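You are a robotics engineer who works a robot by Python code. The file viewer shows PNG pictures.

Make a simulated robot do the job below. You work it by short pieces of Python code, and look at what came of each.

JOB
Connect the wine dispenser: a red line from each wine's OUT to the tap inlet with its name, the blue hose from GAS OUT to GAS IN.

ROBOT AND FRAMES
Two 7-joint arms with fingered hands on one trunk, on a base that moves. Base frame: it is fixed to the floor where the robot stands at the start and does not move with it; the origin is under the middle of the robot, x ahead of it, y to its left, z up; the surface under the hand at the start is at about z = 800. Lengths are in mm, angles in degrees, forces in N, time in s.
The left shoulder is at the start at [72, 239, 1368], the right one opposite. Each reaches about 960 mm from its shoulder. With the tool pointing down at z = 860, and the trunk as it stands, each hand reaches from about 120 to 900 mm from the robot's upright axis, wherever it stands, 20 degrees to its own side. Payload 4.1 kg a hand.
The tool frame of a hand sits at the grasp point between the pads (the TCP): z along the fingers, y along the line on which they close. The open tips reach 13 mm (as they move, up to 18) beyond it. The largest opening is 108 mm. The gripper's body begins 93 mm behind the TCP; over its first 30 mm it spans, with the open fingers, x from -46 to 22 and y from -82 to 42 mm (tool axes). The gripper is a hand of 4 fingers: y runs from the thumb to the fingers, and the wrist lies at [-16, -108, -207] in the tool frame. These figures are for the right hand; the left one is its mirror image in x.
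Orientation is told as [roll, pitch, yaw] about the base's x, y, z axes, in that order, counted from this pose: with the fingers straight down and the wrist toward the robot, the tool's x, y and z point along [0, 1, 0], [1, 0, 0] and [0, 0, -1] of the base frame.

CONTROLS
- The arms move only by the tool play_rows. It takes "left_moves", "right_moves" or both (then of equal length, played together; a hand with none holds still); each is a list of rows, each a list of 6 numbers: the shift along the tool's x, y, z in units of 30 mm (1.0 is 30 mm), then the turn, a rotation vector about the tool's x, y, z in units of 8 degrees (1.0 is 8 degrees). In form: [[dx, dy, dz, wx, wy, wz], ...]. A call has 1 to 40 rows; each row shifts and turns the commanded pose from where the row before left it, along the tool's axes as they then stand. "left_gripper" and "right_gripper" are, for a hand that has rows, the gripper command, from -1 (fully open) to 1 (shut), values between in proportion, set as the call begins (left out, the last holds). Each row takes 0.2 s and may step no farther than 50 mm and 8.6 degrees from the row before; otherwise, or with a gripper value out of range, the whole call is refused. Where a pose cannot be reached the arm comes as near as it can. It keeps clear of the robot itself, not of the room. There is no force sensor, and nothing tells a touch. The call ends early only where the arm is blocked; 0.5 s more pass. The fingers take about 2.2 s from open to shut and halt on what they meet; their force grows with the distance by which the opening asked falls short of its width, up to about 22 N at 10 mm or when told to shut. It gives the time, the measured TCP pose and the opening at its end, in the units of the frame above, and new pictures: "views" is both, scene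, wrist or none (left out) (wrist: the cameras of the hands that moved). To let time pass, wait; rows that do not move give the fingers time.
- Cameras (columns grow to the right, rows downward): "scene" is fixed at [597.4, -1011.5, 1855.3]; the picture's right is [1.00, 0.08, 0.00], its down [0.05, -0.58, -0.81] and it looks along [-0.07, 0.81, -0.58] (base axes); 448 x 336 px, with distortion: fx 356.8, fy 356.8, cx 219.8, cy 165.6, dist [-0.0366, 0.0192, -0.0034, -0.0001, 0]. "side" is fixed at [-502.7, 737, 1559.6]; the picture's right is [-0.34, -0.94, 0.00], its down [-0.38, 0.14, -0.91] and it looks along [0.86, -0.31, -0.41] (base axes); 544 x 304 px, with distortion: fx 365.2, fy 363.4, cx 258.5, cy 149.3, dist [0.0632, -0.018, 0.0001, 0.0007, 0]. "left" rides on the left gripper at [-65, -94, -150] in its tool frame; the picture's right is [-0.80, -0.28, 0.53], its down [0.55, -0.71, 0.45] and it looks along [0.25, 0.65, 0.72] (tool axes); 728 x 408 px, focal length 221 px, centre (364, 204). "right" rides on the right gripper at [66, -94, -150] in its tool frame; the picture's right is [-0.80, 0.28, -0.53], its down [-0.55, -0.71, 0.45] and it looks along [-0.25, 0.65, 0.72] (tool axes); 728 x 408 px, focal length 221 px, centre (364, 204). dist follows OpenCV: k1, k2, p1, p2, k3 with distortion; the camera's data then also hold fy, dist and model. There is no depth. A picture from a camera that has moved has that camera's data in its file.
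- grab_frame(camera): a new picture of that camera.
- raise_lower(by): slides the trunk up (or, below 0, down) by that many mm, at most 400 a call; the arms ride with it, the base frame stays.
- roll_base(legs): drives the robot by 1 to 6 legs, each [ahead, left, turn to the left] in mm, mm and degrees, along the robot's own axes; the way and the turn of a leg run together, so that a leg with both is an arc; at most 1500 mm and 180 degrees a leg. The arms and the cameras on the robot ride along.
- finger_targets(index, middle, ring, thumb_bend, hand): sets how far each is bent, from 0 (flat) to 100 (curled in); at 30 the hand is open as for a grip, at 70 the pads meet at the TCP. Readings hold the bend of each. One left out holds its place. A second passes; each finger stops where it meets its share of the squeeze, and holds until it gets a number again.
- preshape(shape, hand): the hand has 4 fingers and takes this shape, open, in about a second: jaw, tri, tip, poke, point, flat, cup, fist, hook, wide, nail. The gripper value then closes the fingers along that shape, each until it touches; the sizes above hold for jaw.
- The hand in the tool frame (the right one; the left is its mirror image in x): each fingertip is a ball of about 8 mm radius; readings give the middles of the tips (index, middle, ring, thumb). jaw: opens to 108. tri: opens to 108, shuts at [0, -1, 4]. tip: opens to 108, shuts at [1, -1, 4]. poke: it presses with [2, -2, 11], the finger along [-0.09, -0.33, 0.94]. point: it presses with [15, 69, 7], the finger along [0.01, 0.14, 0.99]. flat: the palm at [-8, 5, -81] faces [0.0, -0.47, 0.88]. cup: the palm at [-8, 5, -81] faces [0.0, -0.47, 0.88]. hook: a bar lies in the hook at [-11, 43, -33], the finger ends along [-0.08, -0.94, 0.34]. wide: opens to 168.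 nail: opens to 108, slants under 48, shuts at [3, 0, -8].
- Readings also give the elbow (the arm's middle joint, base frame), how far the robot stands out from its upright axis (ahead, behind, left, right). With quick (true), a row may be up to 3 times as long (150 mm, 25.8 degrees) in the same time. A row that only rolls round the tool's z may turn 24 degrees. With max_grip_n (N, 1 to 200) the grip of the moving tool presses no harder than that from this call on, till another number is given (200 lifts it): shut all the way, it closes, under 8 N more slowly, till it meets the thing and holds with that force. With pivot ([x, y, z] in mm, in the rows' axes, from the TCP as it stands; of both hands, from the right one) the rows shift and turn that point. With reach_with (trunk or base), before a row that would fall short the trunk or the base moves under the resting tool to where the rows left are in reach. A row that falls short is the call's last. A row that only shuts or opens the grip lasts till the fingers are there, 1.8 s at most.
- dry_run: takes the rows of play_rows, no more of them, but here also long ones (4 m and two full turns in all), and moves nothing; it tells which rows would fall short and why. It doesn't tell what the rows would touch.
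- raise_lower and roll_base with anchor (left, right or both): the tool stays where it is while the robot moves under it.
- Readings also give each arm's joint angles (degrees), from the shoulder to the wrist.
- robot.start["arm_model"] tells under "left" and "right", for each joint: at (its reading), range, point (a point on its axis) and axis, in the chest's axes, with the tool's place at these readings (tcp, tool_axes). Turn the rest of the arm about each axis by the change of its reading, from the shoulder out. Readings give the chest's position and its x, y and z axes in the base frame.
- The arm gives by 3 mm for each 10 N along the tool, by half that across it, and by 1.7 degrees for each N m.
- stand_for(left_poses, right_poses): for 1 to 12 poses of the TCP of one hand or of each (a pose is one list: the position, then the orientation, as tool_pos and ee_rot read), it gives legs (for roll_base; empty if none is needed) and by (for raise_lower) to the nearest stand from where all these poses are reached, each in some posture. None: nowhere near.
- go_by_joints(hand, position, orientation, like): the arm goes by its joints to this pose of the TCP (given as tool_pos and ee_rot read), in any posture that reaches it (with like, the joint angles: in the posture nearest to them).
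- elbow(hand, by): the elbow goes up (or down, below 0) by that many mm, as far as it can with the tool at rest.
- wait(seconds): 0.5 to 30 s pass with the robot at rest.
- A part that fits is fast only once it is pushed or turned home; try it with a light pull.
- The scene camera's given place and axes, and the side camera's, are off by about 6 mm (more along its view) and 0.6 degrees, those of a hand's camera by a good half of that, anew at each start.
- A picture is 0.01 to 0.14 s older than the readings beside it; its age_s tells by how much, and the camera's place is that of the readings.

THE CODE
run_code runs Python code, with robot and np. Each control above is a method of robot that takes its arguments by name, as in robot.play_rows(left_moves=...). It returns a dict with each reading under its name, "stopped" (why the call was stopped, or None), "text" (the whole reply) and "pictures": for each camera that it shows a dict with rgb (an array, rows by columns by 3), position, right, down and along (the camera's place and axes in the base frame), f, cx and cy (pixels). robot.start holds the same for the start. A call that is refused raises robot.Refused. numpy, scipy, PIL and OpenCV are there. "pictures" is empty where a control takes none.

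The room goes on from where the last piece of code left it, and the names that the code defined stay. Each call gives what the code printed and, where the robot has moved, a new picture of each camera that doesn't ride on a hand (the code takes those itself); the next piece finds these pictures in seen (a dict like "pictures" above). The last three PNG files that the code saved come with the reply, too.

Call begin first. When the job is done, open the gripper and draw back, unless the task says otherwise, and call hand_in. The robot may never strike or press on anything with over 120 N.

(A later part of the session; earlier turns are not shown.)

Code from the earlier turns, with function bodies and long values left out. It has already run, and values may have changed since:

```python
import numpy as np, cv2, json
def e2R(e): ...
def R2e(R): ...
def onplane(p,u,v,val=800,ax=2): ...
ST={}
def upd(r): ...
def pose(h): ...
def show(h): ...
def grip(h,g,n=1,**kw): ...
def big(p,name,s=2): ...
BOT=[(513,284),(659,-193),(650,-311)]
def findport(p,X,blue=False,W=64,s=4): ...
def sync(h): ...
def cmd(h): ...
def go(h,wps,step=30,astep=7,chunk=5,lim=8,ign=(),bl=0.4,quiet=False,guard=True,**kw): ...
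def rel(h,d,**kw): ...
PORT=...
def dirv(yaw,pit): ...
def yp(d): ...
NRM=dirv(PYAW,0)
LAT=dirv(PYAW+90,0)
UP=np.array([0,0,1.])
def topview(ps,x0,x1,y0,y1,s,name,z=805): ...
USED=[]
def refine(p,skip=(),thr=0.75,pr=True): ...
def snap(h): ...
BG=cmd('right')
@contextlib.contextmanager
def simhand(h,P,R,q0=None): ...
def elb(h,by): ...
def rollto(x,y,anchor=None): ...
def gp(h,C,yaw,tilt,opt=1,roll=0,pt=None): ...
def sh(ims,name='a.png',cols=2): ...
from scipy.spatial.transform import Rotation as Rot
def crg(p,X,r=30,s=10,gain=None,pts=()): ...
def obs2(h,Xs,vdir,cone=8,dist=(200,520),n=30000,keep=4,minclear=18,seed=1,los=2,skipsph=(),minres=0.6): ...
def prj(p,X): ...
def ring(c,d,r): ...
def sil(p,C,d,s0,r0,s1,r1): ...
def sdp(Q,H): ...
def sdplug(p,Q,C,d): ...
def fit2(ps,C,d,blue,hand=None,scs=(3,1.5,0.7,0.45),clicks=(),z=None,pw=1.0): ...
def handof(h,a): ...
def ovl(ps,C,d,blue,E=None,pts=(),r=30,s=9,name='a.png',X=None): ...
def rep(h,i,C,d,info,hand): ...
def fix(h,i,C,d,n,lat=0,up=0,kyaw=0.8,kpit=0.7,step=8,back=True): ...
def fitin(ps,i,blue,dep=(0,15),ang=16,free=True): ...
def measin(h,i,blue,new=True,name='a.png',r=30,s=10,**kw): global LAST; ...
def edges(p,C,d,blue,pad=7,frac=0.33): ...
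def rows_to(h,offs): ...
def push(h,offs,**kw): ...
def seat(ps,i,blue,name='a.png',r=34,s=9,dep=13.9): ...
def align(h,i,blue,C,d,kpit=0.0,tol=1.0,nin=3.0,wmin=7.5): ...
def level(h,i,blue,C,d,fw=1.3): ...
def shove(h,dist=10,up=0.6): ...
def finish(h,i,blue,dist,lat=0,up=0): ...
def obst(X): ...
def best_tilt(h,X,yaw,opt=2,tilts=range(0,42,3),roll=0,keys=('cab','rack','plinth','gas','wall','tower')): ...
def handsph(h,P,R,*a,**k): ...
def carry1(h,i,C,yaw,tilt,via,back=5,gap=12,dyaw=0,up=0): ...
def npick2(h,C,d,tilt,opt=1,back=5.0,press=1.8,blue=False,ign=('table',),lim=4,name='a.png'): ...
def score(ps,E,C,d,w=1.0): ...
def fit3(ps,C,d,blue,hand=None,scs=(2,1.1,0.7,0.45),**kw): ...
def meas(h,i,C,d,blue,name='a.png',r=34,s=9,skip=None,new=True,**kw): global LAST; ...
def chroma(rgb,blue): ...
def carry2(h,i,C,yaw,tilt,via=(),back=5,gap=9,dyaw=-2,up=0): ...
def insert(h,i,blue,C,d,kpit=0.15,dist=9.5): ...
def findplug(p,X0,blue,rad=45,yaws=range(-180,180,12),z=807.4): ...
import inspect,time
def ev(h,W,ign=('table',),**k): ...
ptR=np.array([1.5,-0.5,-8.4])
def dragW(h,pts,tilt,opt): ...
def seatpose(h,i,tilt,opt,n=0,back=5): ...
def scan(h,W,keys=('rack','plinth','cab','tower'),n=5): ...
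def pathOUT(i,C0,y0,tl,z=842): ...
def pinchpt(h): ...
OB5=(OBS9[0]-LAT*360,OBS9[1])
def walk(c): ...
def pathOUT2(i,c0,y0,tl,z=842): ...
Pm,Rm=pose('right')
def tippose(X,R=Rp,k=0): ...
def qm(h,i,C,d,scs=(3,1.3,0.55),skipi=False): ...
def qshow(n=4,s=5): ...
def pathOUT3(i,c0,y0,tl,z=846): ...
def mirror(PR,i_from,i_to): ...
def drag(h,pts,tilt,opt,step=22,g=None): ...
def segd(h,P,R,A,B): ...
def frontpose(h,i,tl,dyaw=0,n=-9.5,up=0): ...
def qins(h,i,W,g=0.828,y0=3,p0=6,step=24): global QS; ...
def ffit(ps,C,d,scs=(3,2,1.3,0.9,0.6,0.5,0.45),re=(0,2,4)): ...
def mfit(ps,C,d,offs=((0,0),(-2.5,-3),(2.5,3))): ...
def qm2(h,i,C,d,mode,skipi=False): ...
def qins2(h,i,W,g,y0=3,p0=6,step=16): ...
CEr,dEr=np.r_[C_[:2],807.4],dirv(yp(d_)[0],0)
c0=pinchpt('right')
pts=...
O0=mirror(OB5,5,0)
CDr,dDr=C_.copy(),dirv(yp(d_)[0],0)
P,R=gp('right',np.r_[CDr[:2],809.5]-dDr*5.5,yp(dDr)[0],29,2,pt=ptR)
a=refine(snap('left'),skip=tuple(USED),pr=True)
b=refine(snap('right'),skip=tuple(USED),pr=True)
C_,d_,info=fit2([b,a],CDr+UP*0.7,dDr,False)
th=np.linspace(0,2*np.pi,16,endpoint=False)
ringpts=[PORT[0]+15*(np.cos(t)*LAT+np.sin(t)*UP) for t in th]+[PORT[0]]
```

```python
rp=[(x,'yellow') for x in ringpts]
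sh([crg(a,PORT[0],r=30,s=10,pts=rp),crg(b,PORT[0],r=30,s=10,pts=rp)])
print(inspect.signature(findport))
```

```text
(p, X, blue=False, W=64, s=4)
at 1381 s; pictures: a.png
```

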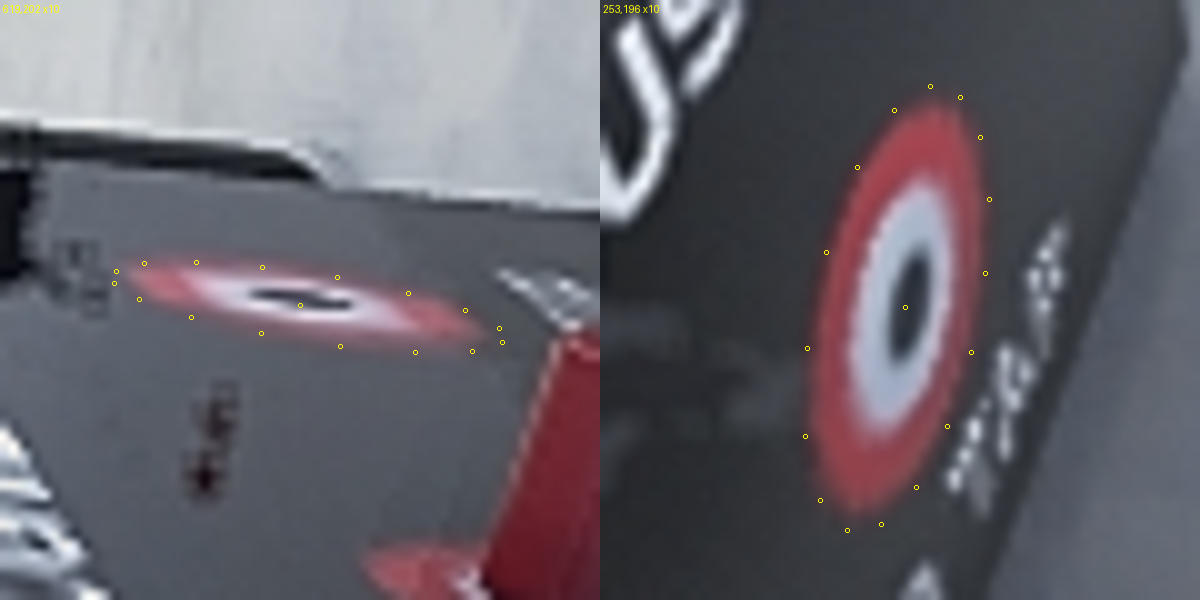

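```python
c0=pinchpt('right')
W=dragW('right',[((c0[0]+2,c0[1]+1,822),-10)],29,2)+[frontpose('right',0,30,1,n=-8,up=-1)]
print(ev('right',W))
ok=qins2('right',0,W,0.858,y0=-1,p0=7,step=14); print(ok)
```

```text
err 0 marg 39 clear 32 ('plinth', 14, 2) q [ 13.  17. -23.  75. -26. -76. 133.] elb [ 273.  148. 1036.]
t 1382.6 w 13.1 tip n -8.3 lat -2.8 up -3.8 | yaw 1.7 pit 4.4 | off ax 5.4 lat -0.3 up -3.1 [79, 55] [0.1 0.2]
lag [-1.1  0.4 -1.4] w 13.2
t 1384.9 w 13.2 tip n -2.9 lat -0.3 up 1.5 | yaw 1.6 pit 8.9 | off ax 4.7 lat -0.8 up -4.0 [81, 48] [0.1 0.4]
lag [-1.5 -1.  -1.5] w 11.6
t 1387.3 w 11.6 tip n 3.9 lat -0.8 up -0.7 | yaw -0.9 pit 13.1 | off ax 3.1 lat -1.1 up -6.4 [71, 53] [0.1 0.2]
lag [-0.6  0.  -1. ] w 10.0
lag [-5.5 -1.1 -2.3] w 7.7
True
at 1390 s; pictures: scene, side, t.png, a.png
```

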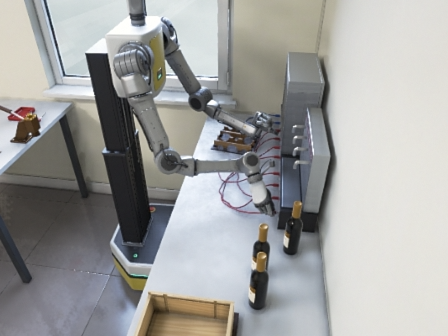

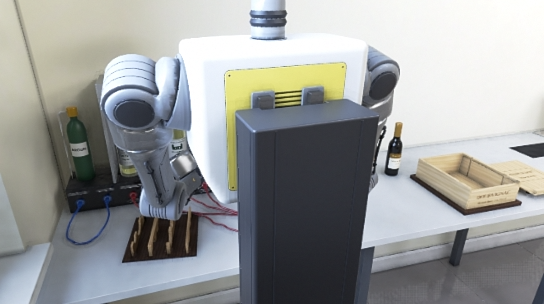

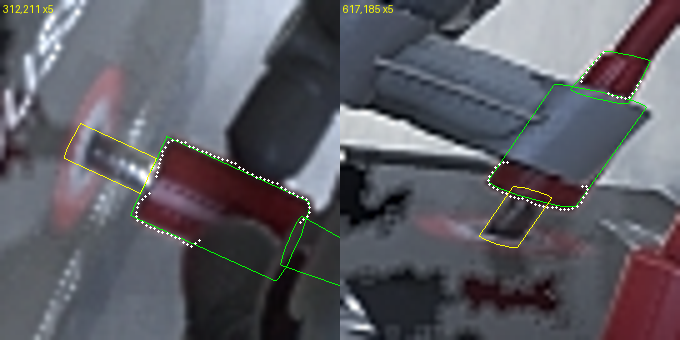

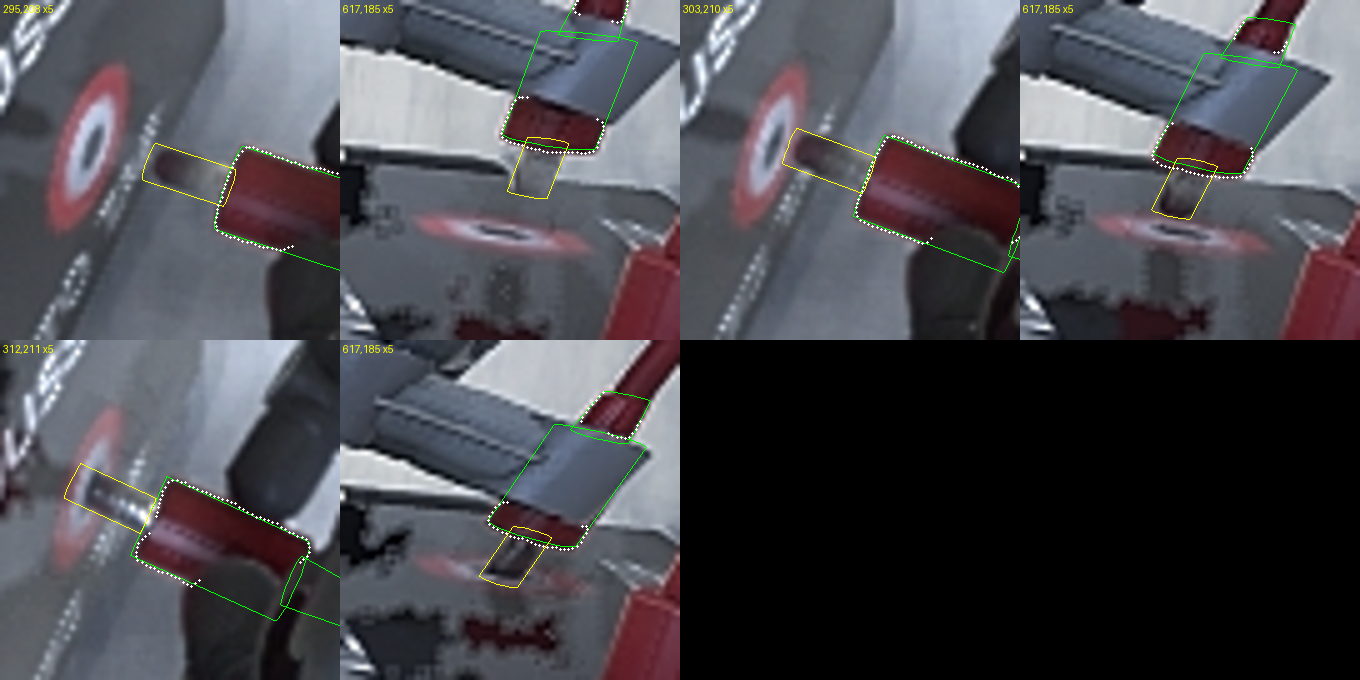

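```python
C1,d1,e=measin('right',0,False,dep=(3,14),ang=14,name='a.png')
```

```text
t 1390.3 w 7.7 tip n 6.1 lat -0.0 up 0.2 | yaw 2.5 pit 7.0 | off ax -1.7 lat -0.2 up -7.4 [57, 42] [ 0.1 -0.1]
at 1390 s; pictures: a.png
```

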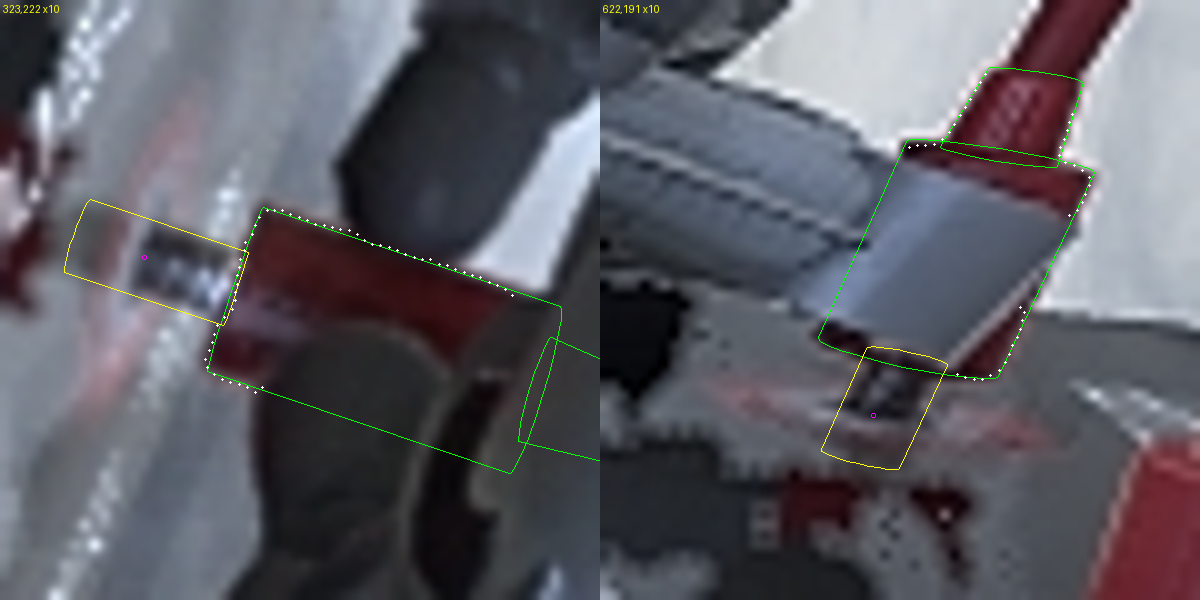

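```python
push('right',[(-2.5,0,-0.5)])
grip('right',0.66,max_grip_n=200)
C1,d1,e=measin('right',0,False,dep=(3,10),ang=20,name='a.png')
```

```text
lag [-3.  -0.9 -1.8] w 7.7
t 1392.5 w 18.5 tip n 6.0 lat -0.2 up 0.0 | yaw 0.9 pit 5.1 | off ax -2.7 lat -0.6 up -5.3 [68, 31] [-0.  -0.1]
at 1392 s; pictures: scene, side, a.png
```

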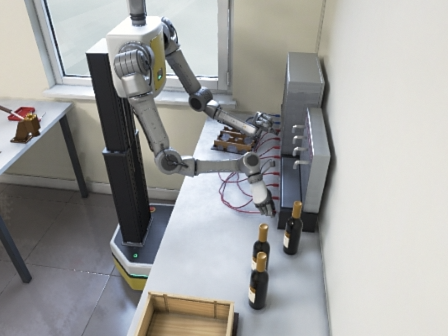

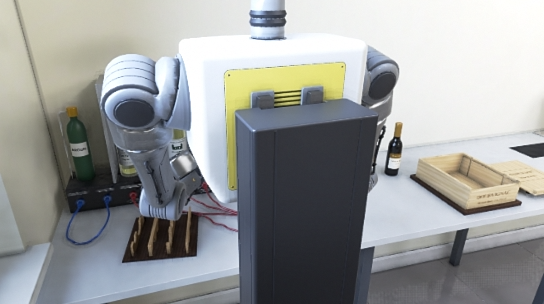

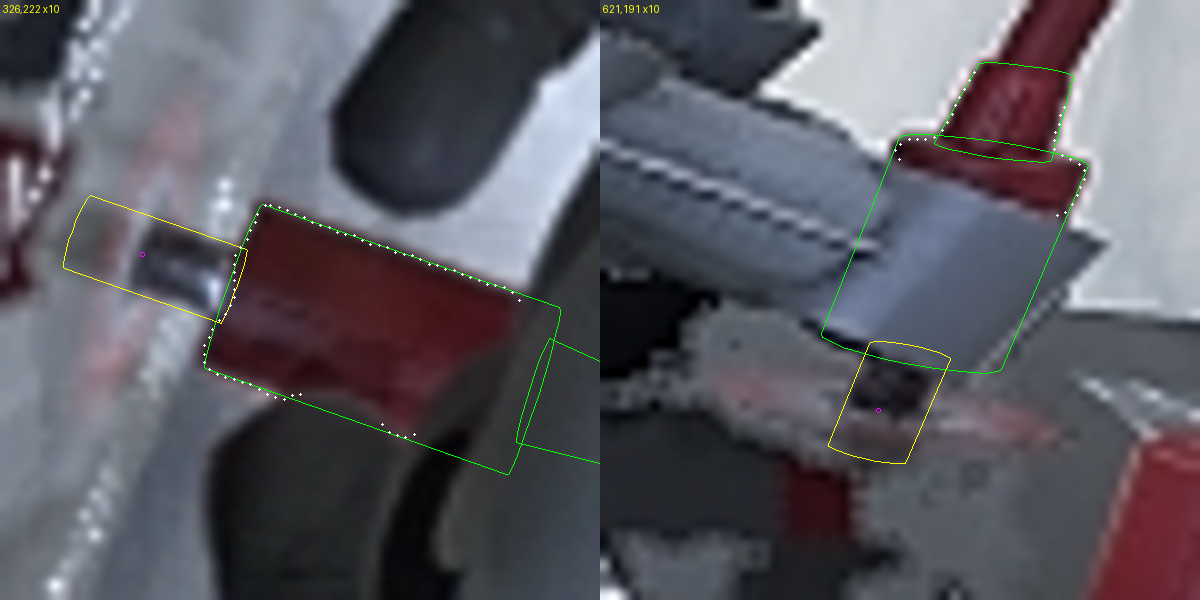

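```python
push('right',[(-4,-0.3,-2),(-9.2,-0.6,-5.8)])
C1,d1,e=measin('right',0,False,dep=(3,10),ang=20,name='a.png')
```

```text
lag [-1.6  1.3 -0.4] w 18.5
t 1393.4 w 18.5 tip n 6.4 lat -0.1 up 0.5 | yaw 0.4 pit 5.8 | off ax 8.1 lat -0.2 up -0.3 [114, 46] [0.2 0.1]
at 1393 s; pictures: scene, side, a.png
```

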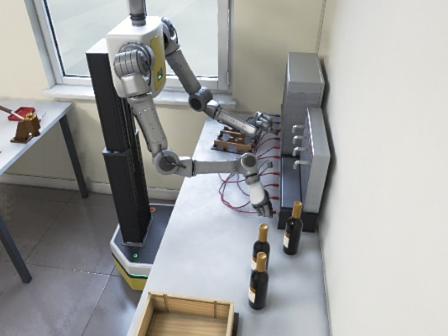

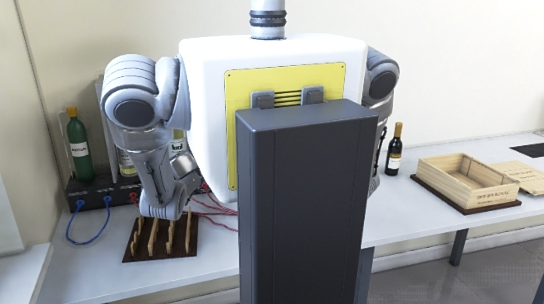

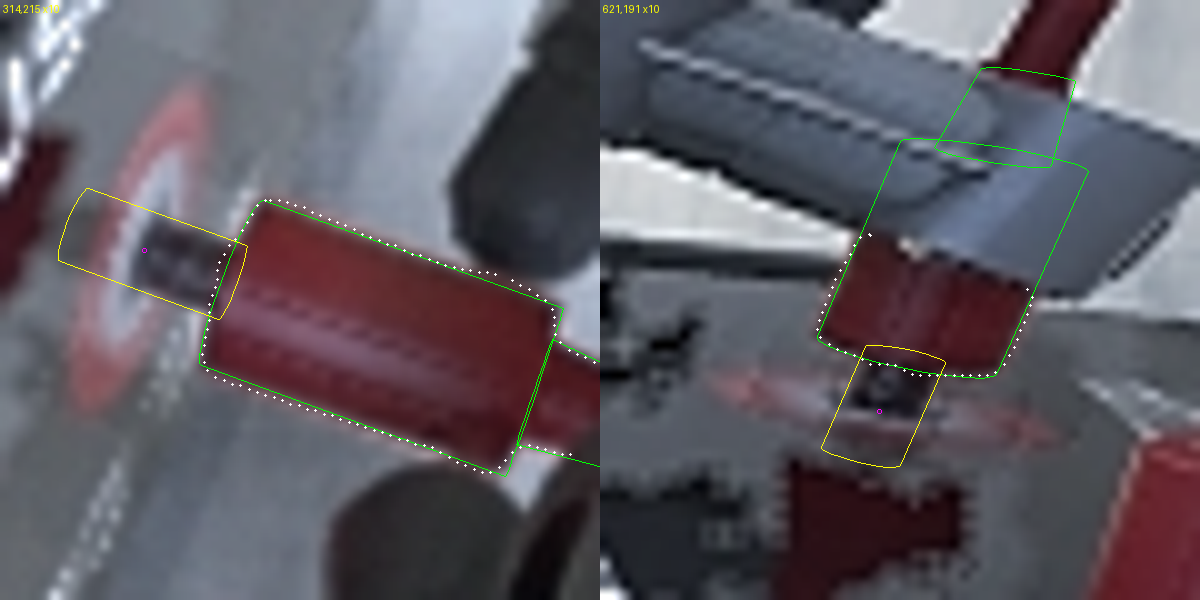

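```python
push('right',[(1.2,0,0)])
grip('right',1.0,max_grip_n=200); print(ST['right_grip_width'])
push('right',[(0.5,0,1.5),(1.5,0,2.8),(3.5,0,3),(5.5,0,3),(7.5,0,3)])
C1,d1,e=measin('right',0,False,dep=(5,14),ang=10,name='a.png')
```

```text
lag [-1.1  0.3 -1. ] w 18.5
10.0
lag [-4.3 -0.6 -4.1] w 11.3
t 1396.8 w 11.3 tip n 9.6 lat -0.1 up 0.0 | yaw 1.9 pit -0.7 | off ax 5.4 lat 0.3 up 0.2 [86, 44] [0.2 0. ]
at 1397 s; pictures: scene, side, a.png
```

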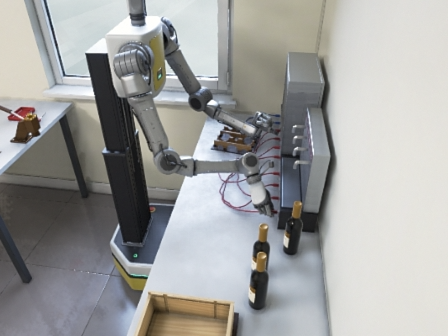

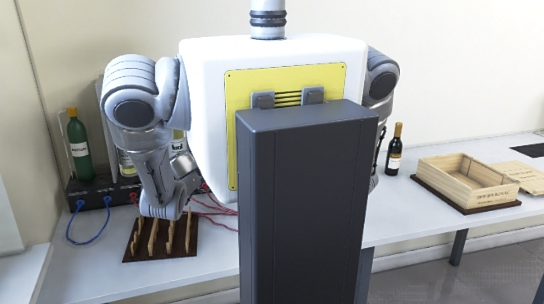

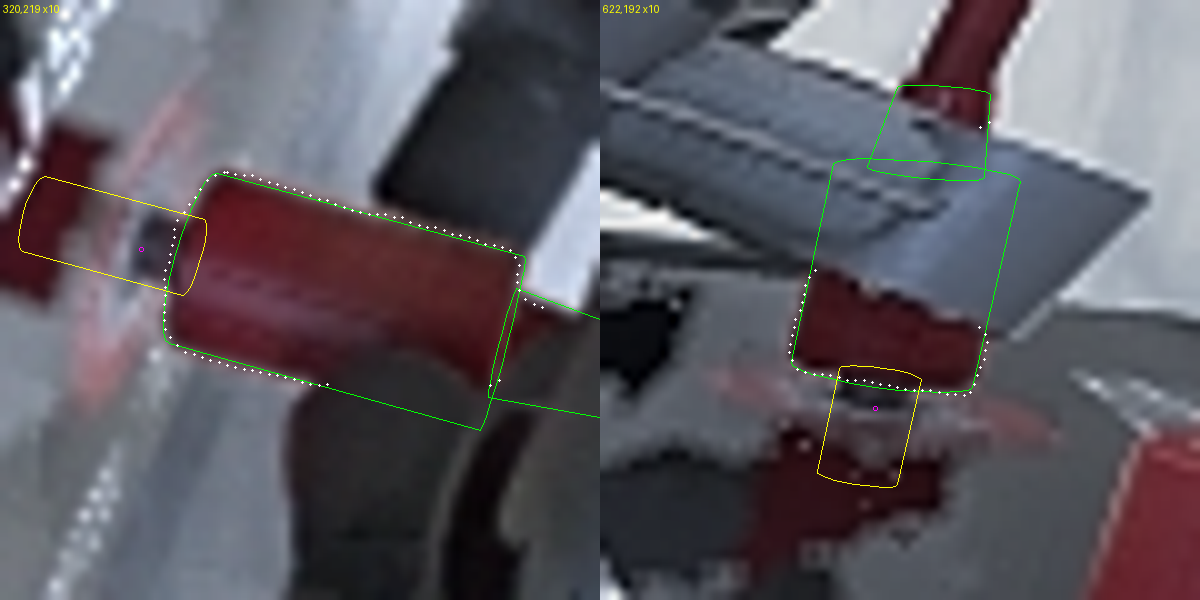

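```python
finish('right',0,False,7.0,up=-1.0)
```

```text
lag [-6.1 -1.3 -3.4] w 11.9
lag [-2.8 -1.  -3.2] w 11.1
tRou gap -0.5 lat -0.2 up -0.2 [76, 40]
at 1402 s; pictures: scene, side, a.png
```

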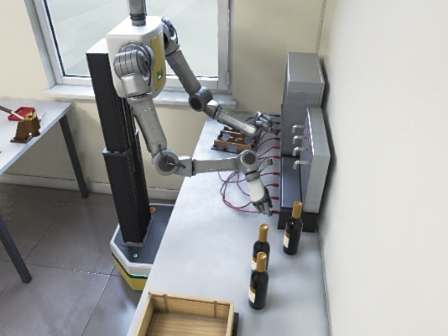

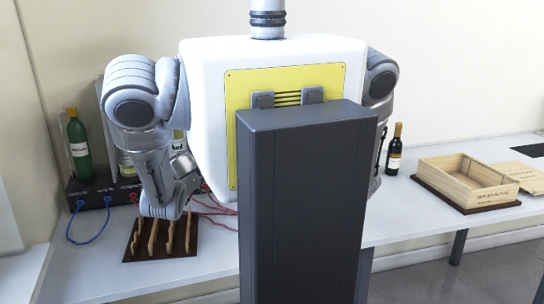

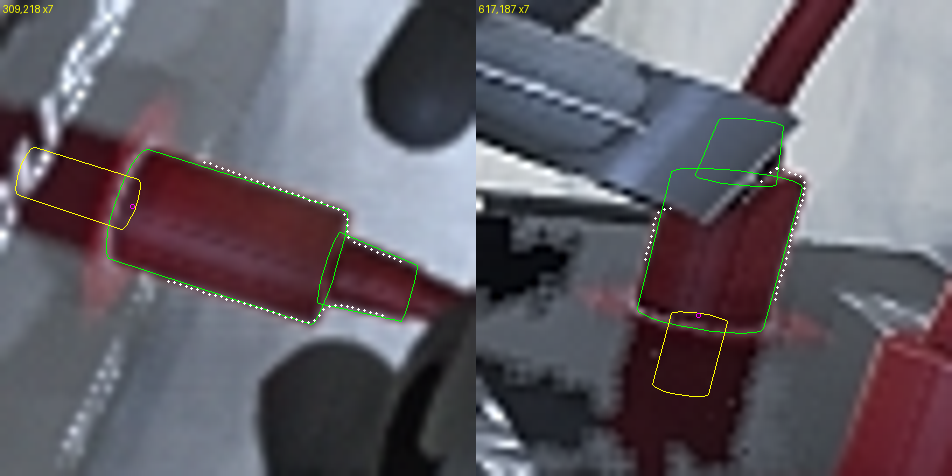

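```python
USED.append(0)
rel('right',UP*50-NRM*40,ign=('table','plinth'),quiet=True)
W=[(np.array([560.,130,920]),gp('right',CEr,20,25,2)[1]),(np.array([450.,200,960]),e2R([10,-10,-25]))]; print(ev('right',W))
go('right',W,quiet=True); show('right')
a0=snap('left')
go('left',[mirror(OB5,5,2)],quiet=True)
a2=snap('left')
sh([crg(a0,PORT[0]-NRM*12+LAT*30,r=50,s=6),crg(a2,PORT[2]-NRM*12,r=50,s=6)])
b=refine(snap('right'),skip=tuple(USED),pr=True)
topview([b],350,800,30,580,2,'b.png',z=805)
```

```text
err 0 marg 6 clear 85 ('plinth', 14, 0) q [-19.  48. -44. 138. -28. -74.  89.] elb [  61.  -21. 1125.]
right [450.3 199.8 959.8] [ 10.   -9.9 -25. ] w 27.7 elb [  58.5  -21.9 1130.4] q [-19.2  48.7 -43.7 138.3 -28.3 -73.   89.3] t 1407.4
refine: no landmarks
at 1410 s; pictures: scene, side, a.png, b.png
```

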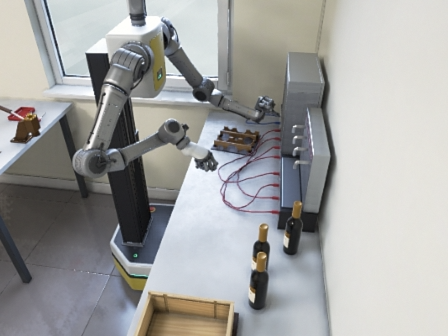

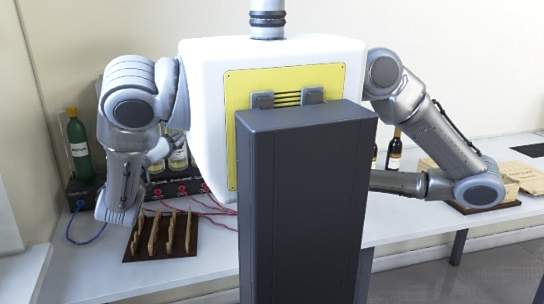

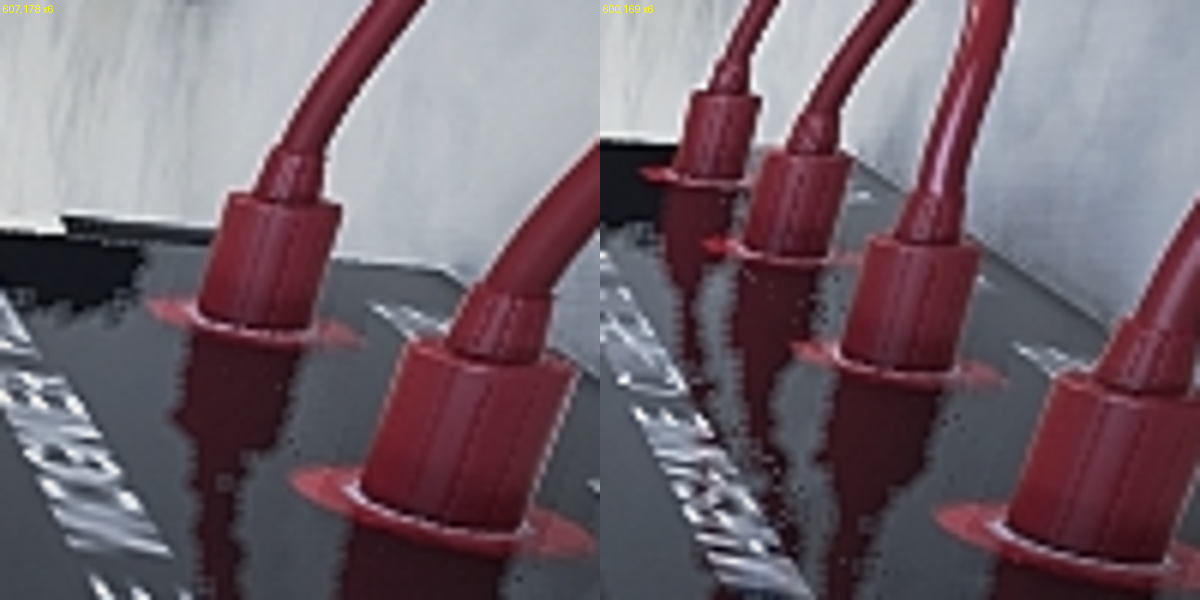

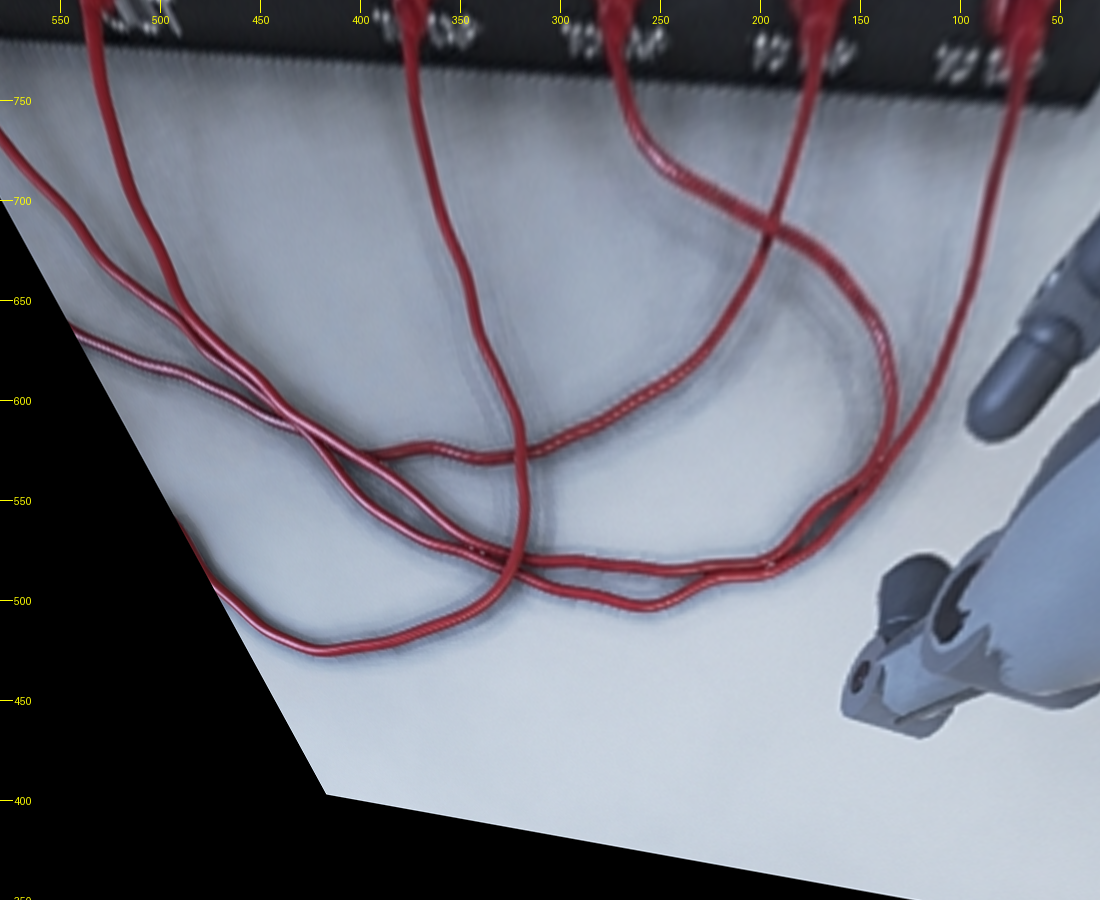

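```python
P,R=cmd('left')
W=[(P+np.array([-130,90,40]),R)]; print(ev('left',W))
go('left',W,quiet=True)
rollto(0,380)
upd(robot.preshape(shape='jaw',hand='right')); grip('right',-0.3,max_grip_n=200)
T=np.array(ST['right_fingertips']); print(T); show('right'); show('left')
Rj=e2R([0,0,0])
mid=(T[0]+T[1])/2
def jp(x,y,z): return (np.array([x,y,z],float)-Rj@mid,Rj)
Wj=[jp(480,275,850),jp(480,275,811),jp(575,285,811)]
print(ev('right',Wj)); print([np.round(Wj[1][0]+Rj@t,1) for t in T])
```

```text
err 0 marg 34 clear 52 ('cab', 15, 0) q [  5.  22.  -7.  81. -40.  81.  27.] elb [ 224.  863. 1037.]
base None [-1.3, 373.6, -0.3] [3.6, 374.1, 1389.1]
[[  8.   42.2   5.4]
 [-10.   42.7   4. ]
 [-27.9  42.3  -0.2]
 [ -4.9 -43.3   2.5]]
right [364.1  87.1 959.2] [  9.9  -9.9 -24.9] w 70.4 elb [ -25.9 -133.1 1133.3] q [-19.4  48.8 -43.5 138.1 -28.3 -72.6  89.5] t 1417.6
left [ 520.4  544.8 1094.5] [  90.2  -44.7 -143.6] w 26.7 elb [ 132.5  750.7 1031.1] q [  4.2  21.6  -6.9  82.4 -41.1  80.4  27.3] t 1417.6
err 0 marg 13 clear 179 ('plinth', 10, 13) q [ 18.  23. -60.  95.  -8. -68.  70.] elb [ 207.   14. 1049.]
[array([479.8, 284. , 810.3]), array([480.2, 266. , 811.7]), array([479.8, 248.1, 815.9]), array([394.2, 271.1, 813.2])]
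at 1418 s; pictures: scene, side
```

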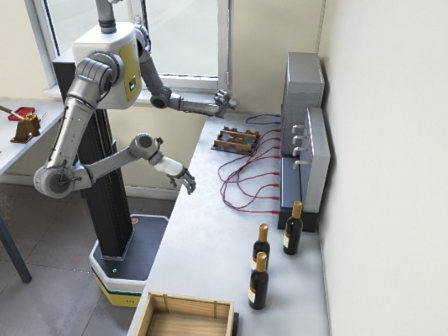

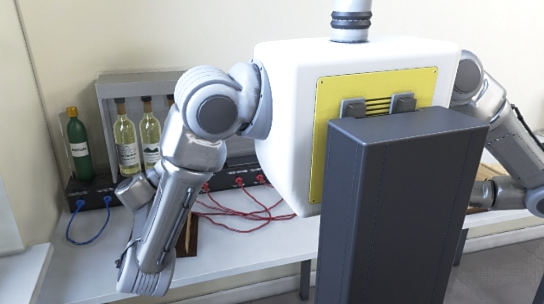

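```python
Wj=[jp(478,275,850),jp(478,275,811.5),jp(568,285,811.5)]
go('right',Wj[:1],quiet=True,ign=('table',))
go('right',Wj[1:2],quiet=True,ign=('table',),step=10,lim=2); show('right')
go('right',Wj[2:],quiet=True,ign=('table',),step=8,lim=2,chunk=40); show('right')
b1=snap('right')
go('right',[jp(535,283,812),jp(500,280,815),jp(470,240,930)],quiet=True,ign=('table',),step=12)
b=refine(snap('right'),skip=tuple(USED),pr=True)
topview([b],400,800,50,500,2.2,'b.png',z=805); big(b1,'a.png',1)
```

```text
right [435.5 275.2 816.3] [-0.1  0.2  0.3] w 70.4 elb [ 131.   -17.3 1035. ] q [  6.3  27.4 -62.6 108.1 -17.2 -72.1  71.8] t 1421.9
right [526.  284.4 817.5] [-0.2 -0.6  0.1] w 70.3 elb [ 196.4   11.  1047.1] q [ 15.9  23.8 -59.4  97.3  -9.7 -68.4  69.7] t 1424.8
refine: no landmarks
at 1430 s; pictures: scene, side, b.png, a.png
```

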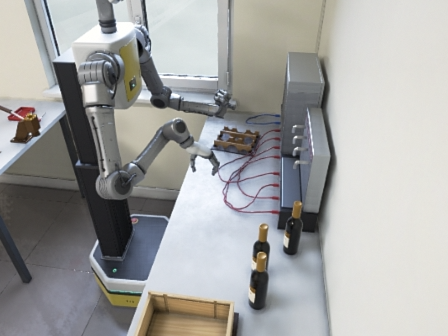

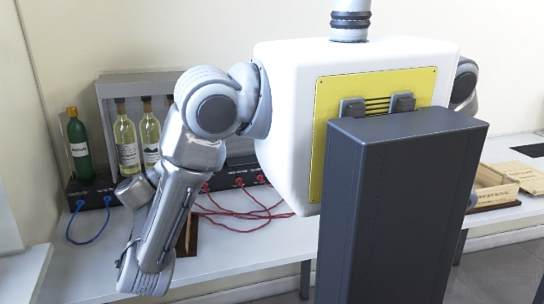

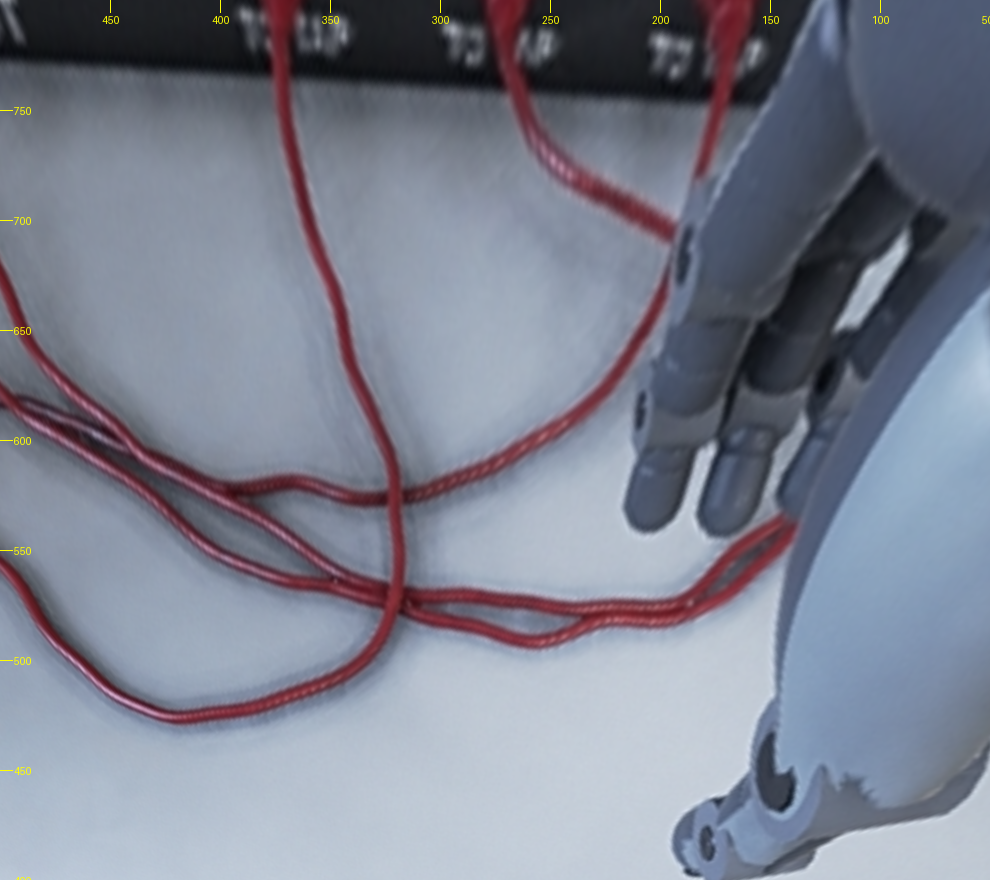

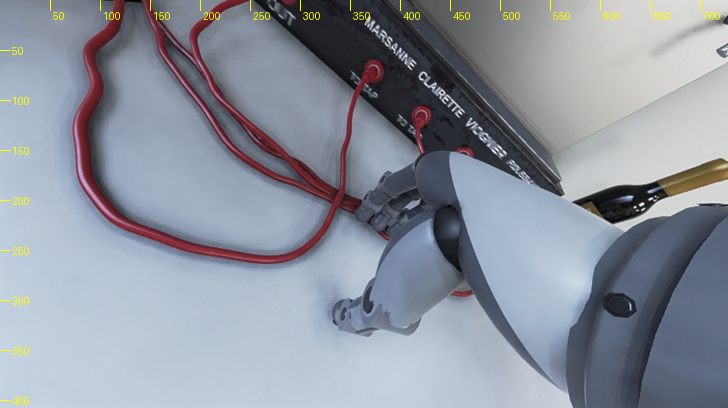

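```python
print(BOT,BG[0],R2e(BG[1]))
upd(robot.raise_lower(by=22)); sync('left'); sync('right'); print(ST['chest position'])
W=[(np.array([500.,120,1080]),e2R([0,0,0])),(np.array([700.,-40,1095]),e2R([0,0,0])),(np.array([793.,-72.5,1090]),e2R([0,0,0]))]
print(ev('right',W)); print(ev('right',W+[(np.array([793.,-72.5,1013]),e2R([0,0,0]))],ign=('table','bot0')))
```

```text
[(794, -72), (659, -193), (650, -311)] [ 514.5  282.7 1013.9] [ 0.  -0.1 -0.1]
[5.8, 375.2, 1411.6]
err 0 marg 5 clear 40 ('bot0', 14, 18) q [ 45.  48. -33.  71.  49. -61.  21.] elb [ 344. -105. 1264.]
err 0 marg 5 clear 82 ('tower', 14, 18) q [ 43.  44. -35.  64.  46. -53.  19.] elb [ 343.  -85. 1235.]
at 1431 s; pictures: scene, side
```

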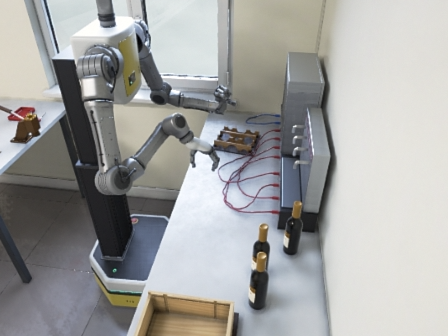

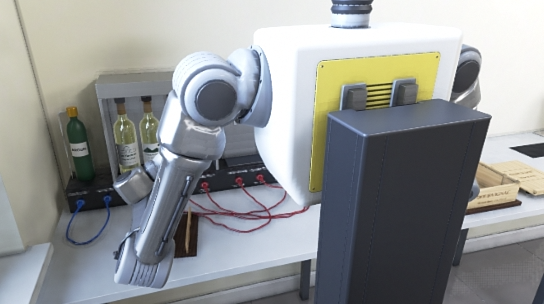

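```python
upd(robot.preshape(shape='tri',hand='right')); grip('right',0.0,max_grip_n=200)
W=[(np.array([560.,110,1060]),e2R([0,-10,0])),(np.array([700.,-30,1095]),e2R([0,0,0]))]; print(ev('right',W))
go('right',W,quiet=True)
b1=refine(snap('right'),skip=tuple(USED),pr=True)
go('right',[(np.array([793.,-72.5,1075]),e2R([0,0,0]))],quiet=True,ign=('bot0',)); show('right')
b2=refine(snap('right'),skip=tuple(USED),pr=True)
th=np.linspace(0,2*np.pi,16,endpoint=False)
def botpts(x,y,z0=801): return [(np.array([x+14*np.cos(t),y+14*np.sin(t),z0+239]),'yellow') for t in th]+[(np.array([x+30*np.cos(t),y+30*np.sin(t),z0]),'cyan') for t in th]
Xb=np.array([794,-72,1000.])
sh([crg(b1,Xb,r=70,s=5,pts=botpts(794,-72)),crg(b2,Xb,r=70,s=5,pts=botpts(794,-72))])
print(ST['right_fingertips'])
```

```text
err 0 marg 13 clear 72 ('bot0', 14, 14) q [ 34.  58. -35.  99.  44. -65.  40.] elb [ 273. -163. 1262.]
refine: no landmarks
right [ 794.1  -71.6 1074. ] [ 0.3 -0.1  0.1] w 53.7 elb [ 339.8 -113.  1267.4] q [ 45.5  50.6 -37.3  71.8  50.9 -57.1  23.4] t 1440.6
refine: no landmarks
[[9.1, 35.3, 4.4], [-9.8, 34.5, 4.4], [-27.1, -6.6, -61.1], [-3.1, -35.7, 3.2]]
at 1441 s; pictures: scene, side, a.png
```

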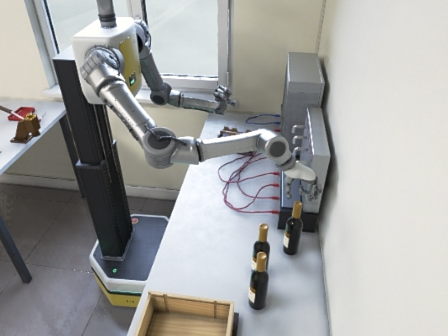

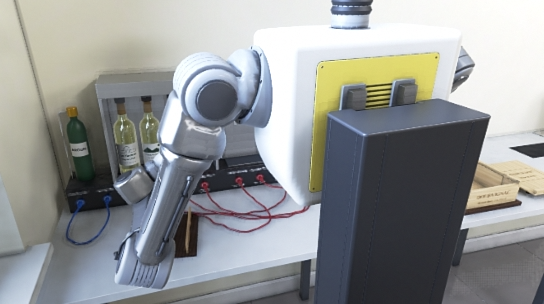

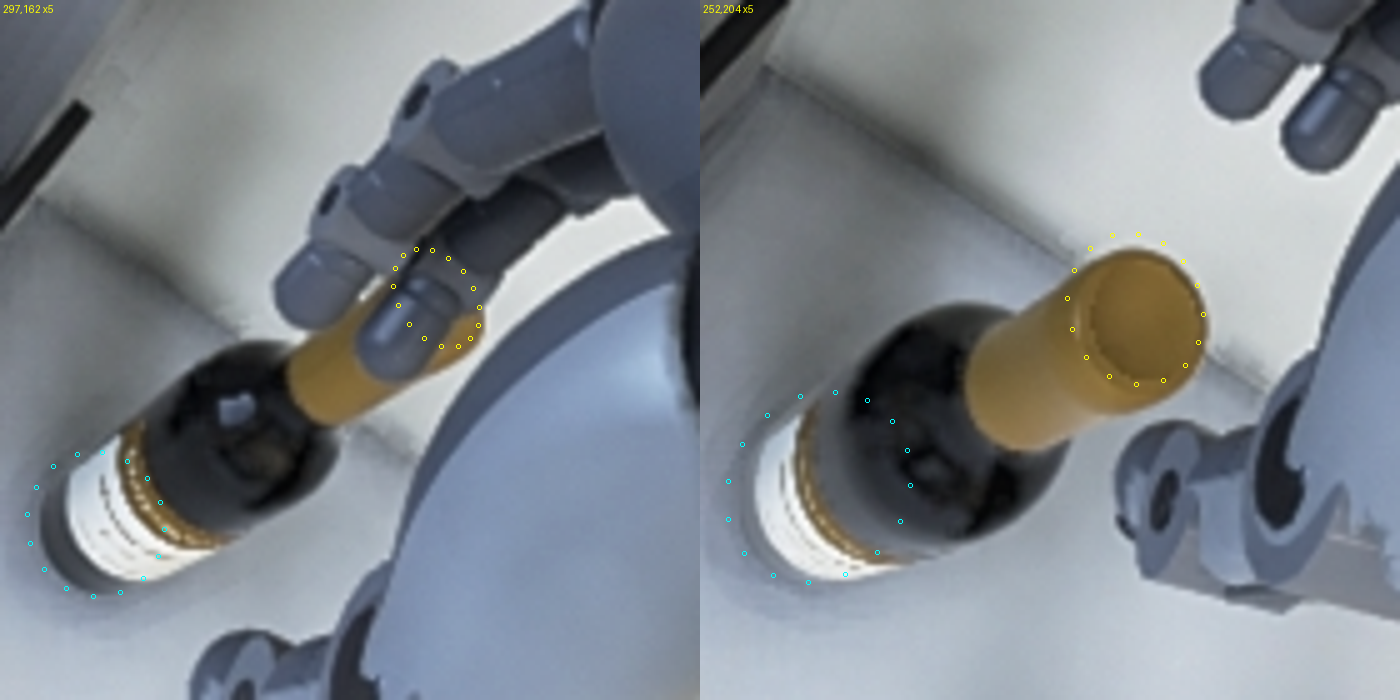

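```python
Xt=onplane(b2,252+(1143-700)/5-0.5,204+320/5-0.5,1040); print(Xt)
Pg=np.array([Xt[0]-0.5,Xt[1],1013.5]); Rg=e2R([0,0,0])
go('right',[(np.r_[Pg[:2],1060],Rg),(Pg,Rg)],quiet=True,ign=('bot0',),step=10); show('right')
b3=snap('right')
grip('right',1.0,n=3,max_grip_n=200); show('right'); print(ST['right_fingertips'])
zg=pose('right')[0][2]
b4=snap('right')
sh([crg(b3,Xb,r=70,s=5),crg(b4,Xb,r=70,s=5)])
```

```text
[ 792.3  -73.9 1040. ]
right [ 793.5  -74.5 1012.1] [ 0.3 -0.1  0.1] w 53.7 elb [ 341.   -97.4 1247.2] q [ 43.5  47.3 -39.8  65.8  49.5 -50.2  22.1] t 1443.3
right [ 793.3  -75.  1011.9] [ 0.2 -0.1  0. ] w 21.3 elb [ 339.6  -98.6 1246.2] q [ 43.5  47.3 -39.8  65.9  49.4 -50.2  22.2] t 1445.4
[[10.2, 16.0, 4.0], [-9.1, 14.9, 4.0], [-27.2, -7.1, -65.3], [-0.2, -20.7, 3.7]]
at 1445 s; pictures: scene, side, a.png
```

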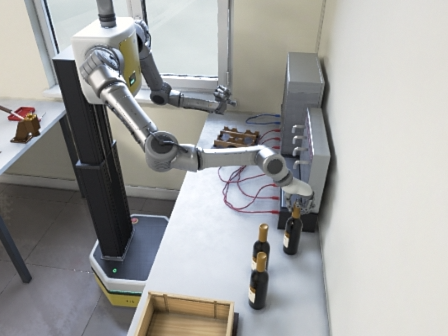

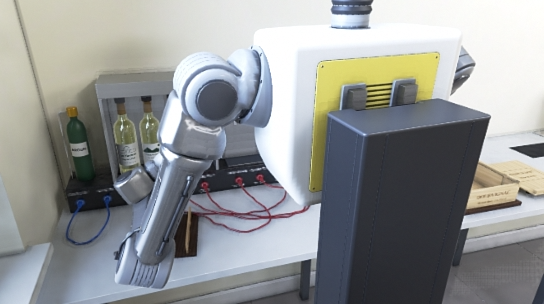

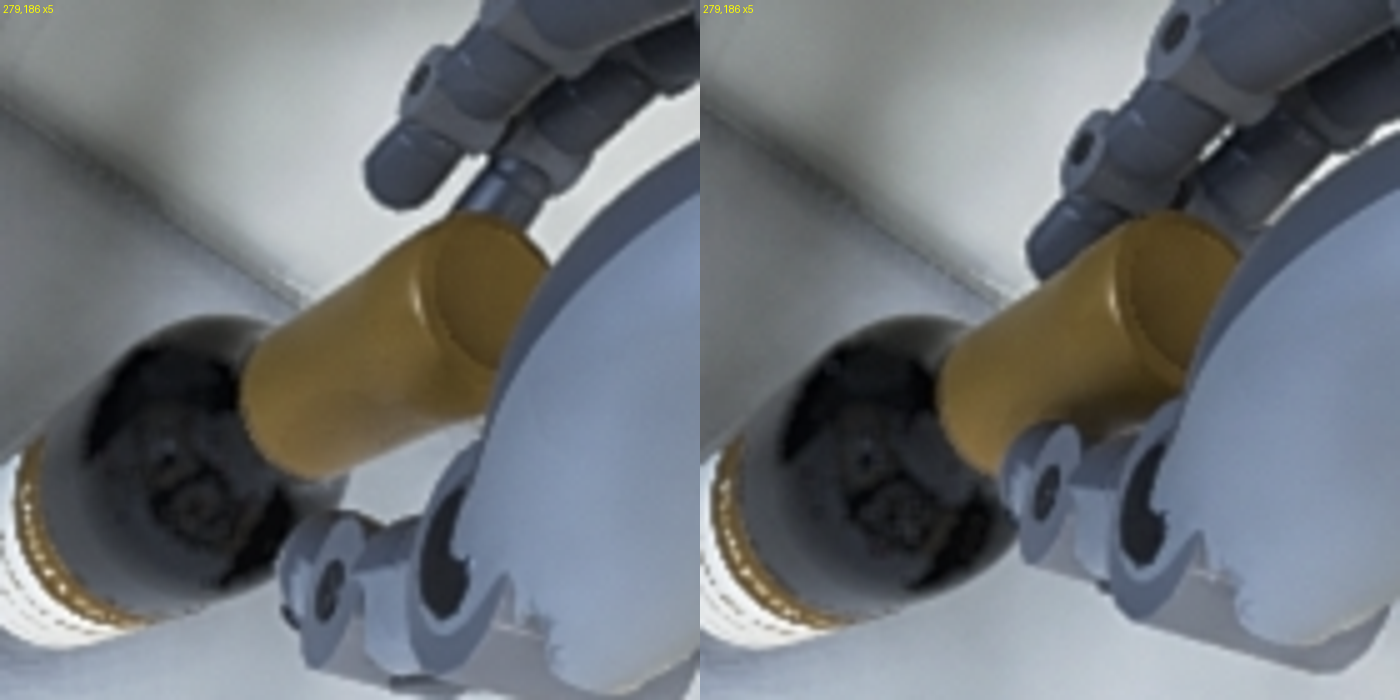

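```python
P,R=cmd('left'); cam=P+R@np.array([-65,-94,-150.]); print(cam)
Q=Rot.from_euler('x',22,degrees=True).as_matrix()
camn=np.array([500.,640,960]); Rn=Q@R; Pn=camn-Rn@np.array([-65,-94,-150.])
print(Pn,ev('left',[(Pn,Rn)]))
zc=Pg[2]+26
Wb=[(np.r_[Pg[:2],zc],Rg),(np.array([705.,-60,zc]),Rg),(np.array([600.,-10,zc]),Rg),(np.array([475.,110,zc]),Rg),(np.array([460.,235,zc]),Rg),(np.array([464.,272,zc]),Rg)]
with simhand('left',Pn,Rn):
    print(ev('right',Wb+[(np.array([464.,272,1014]),Rg),(np.array([515.,282,1014]),Rg)],ign=('table','bot0')))
```

```text
[ 449.   677.8 1004.7]
[ 573.  475. 1015.] err 0 marg 38 clear 83 ('rack', 0, 4) q [ 13.  22. -16.  71. -57.  73.  22.] elb [ 191.  741. 1069.]
err 0 marg 5 clear 84 ('tower', 7, 0) q [ 26.  29. -57. 124.   3. -96.  68.] elb [ 262.  -18. 1107.]
at 1445 s; pictures: none, as the robot has not moved
```

```python
go('left',[(Pn,Rn)],quiet=True)
go('right',Wb[:1],quiet=True,ign=('bot0',),step=8); show('right')
assert ST['right_grip_width']>18
go('right',Wb[1:],quiet=True,ign=('bot0',),step=18,chunk=40); show('right')
BOT[0]=(464,272)
a=snap('left'); b5=snap('right')
Pm=pose('right')[0]; z0=801+Pm[2]-zg
sh([crg(a,np.array([490,275,830.]),r=60,s=6,pts=botpts(Pm[0]-1,Pm[1]+1,z0)[16:]),crg(b5,Pm-UP*15,r=70,s=5)])
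print(z0)
```

```text
right [ 792.   -73.9 1039. ] [-0.2  0.   0. ] w 17.9 elb [ 336.4 -108.6 1256. ] q [ 43.9  49.3 -39.   69.9  49.3 -53.6  23.7] t 1449.8
Traceback (most recent call last):
  File "code358", line 3, in <module>
    assert ST['right_grip_width']>18
           ^^^^^^^^^^^^^^^^^^^^^^^^^
AssertionError
at 1450 s; pictures: scene, side
```

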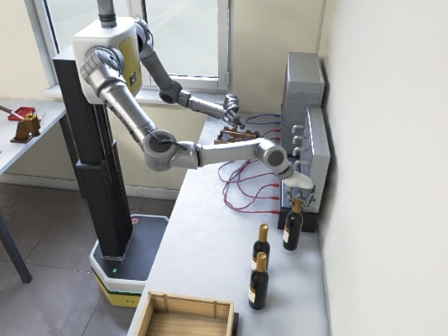

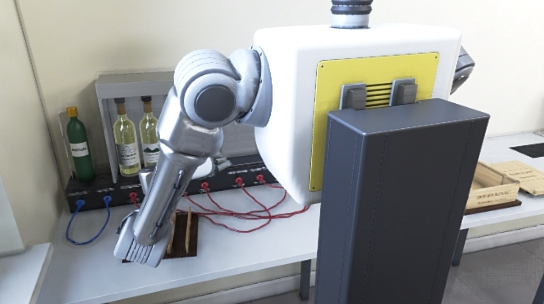

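```python
b5=snap('right'); print(ST['t'],ST['right_grip_width'],ST['right_fingertips'])
Pm=pose('right')[0]
sh([crg(b4,Xb,r=70,s=5),crg(b5,Xb+UP*27,r=70,s=5)])
```

```text
1449.8 17.9 [[9.2, 15.8, 4.5], [-9.1, 14.9, 4.0], [-27.0, -4.3, -71.0], [-0.2, -20.7, 3.7]]
at 1450 s; pictures: a.png
```

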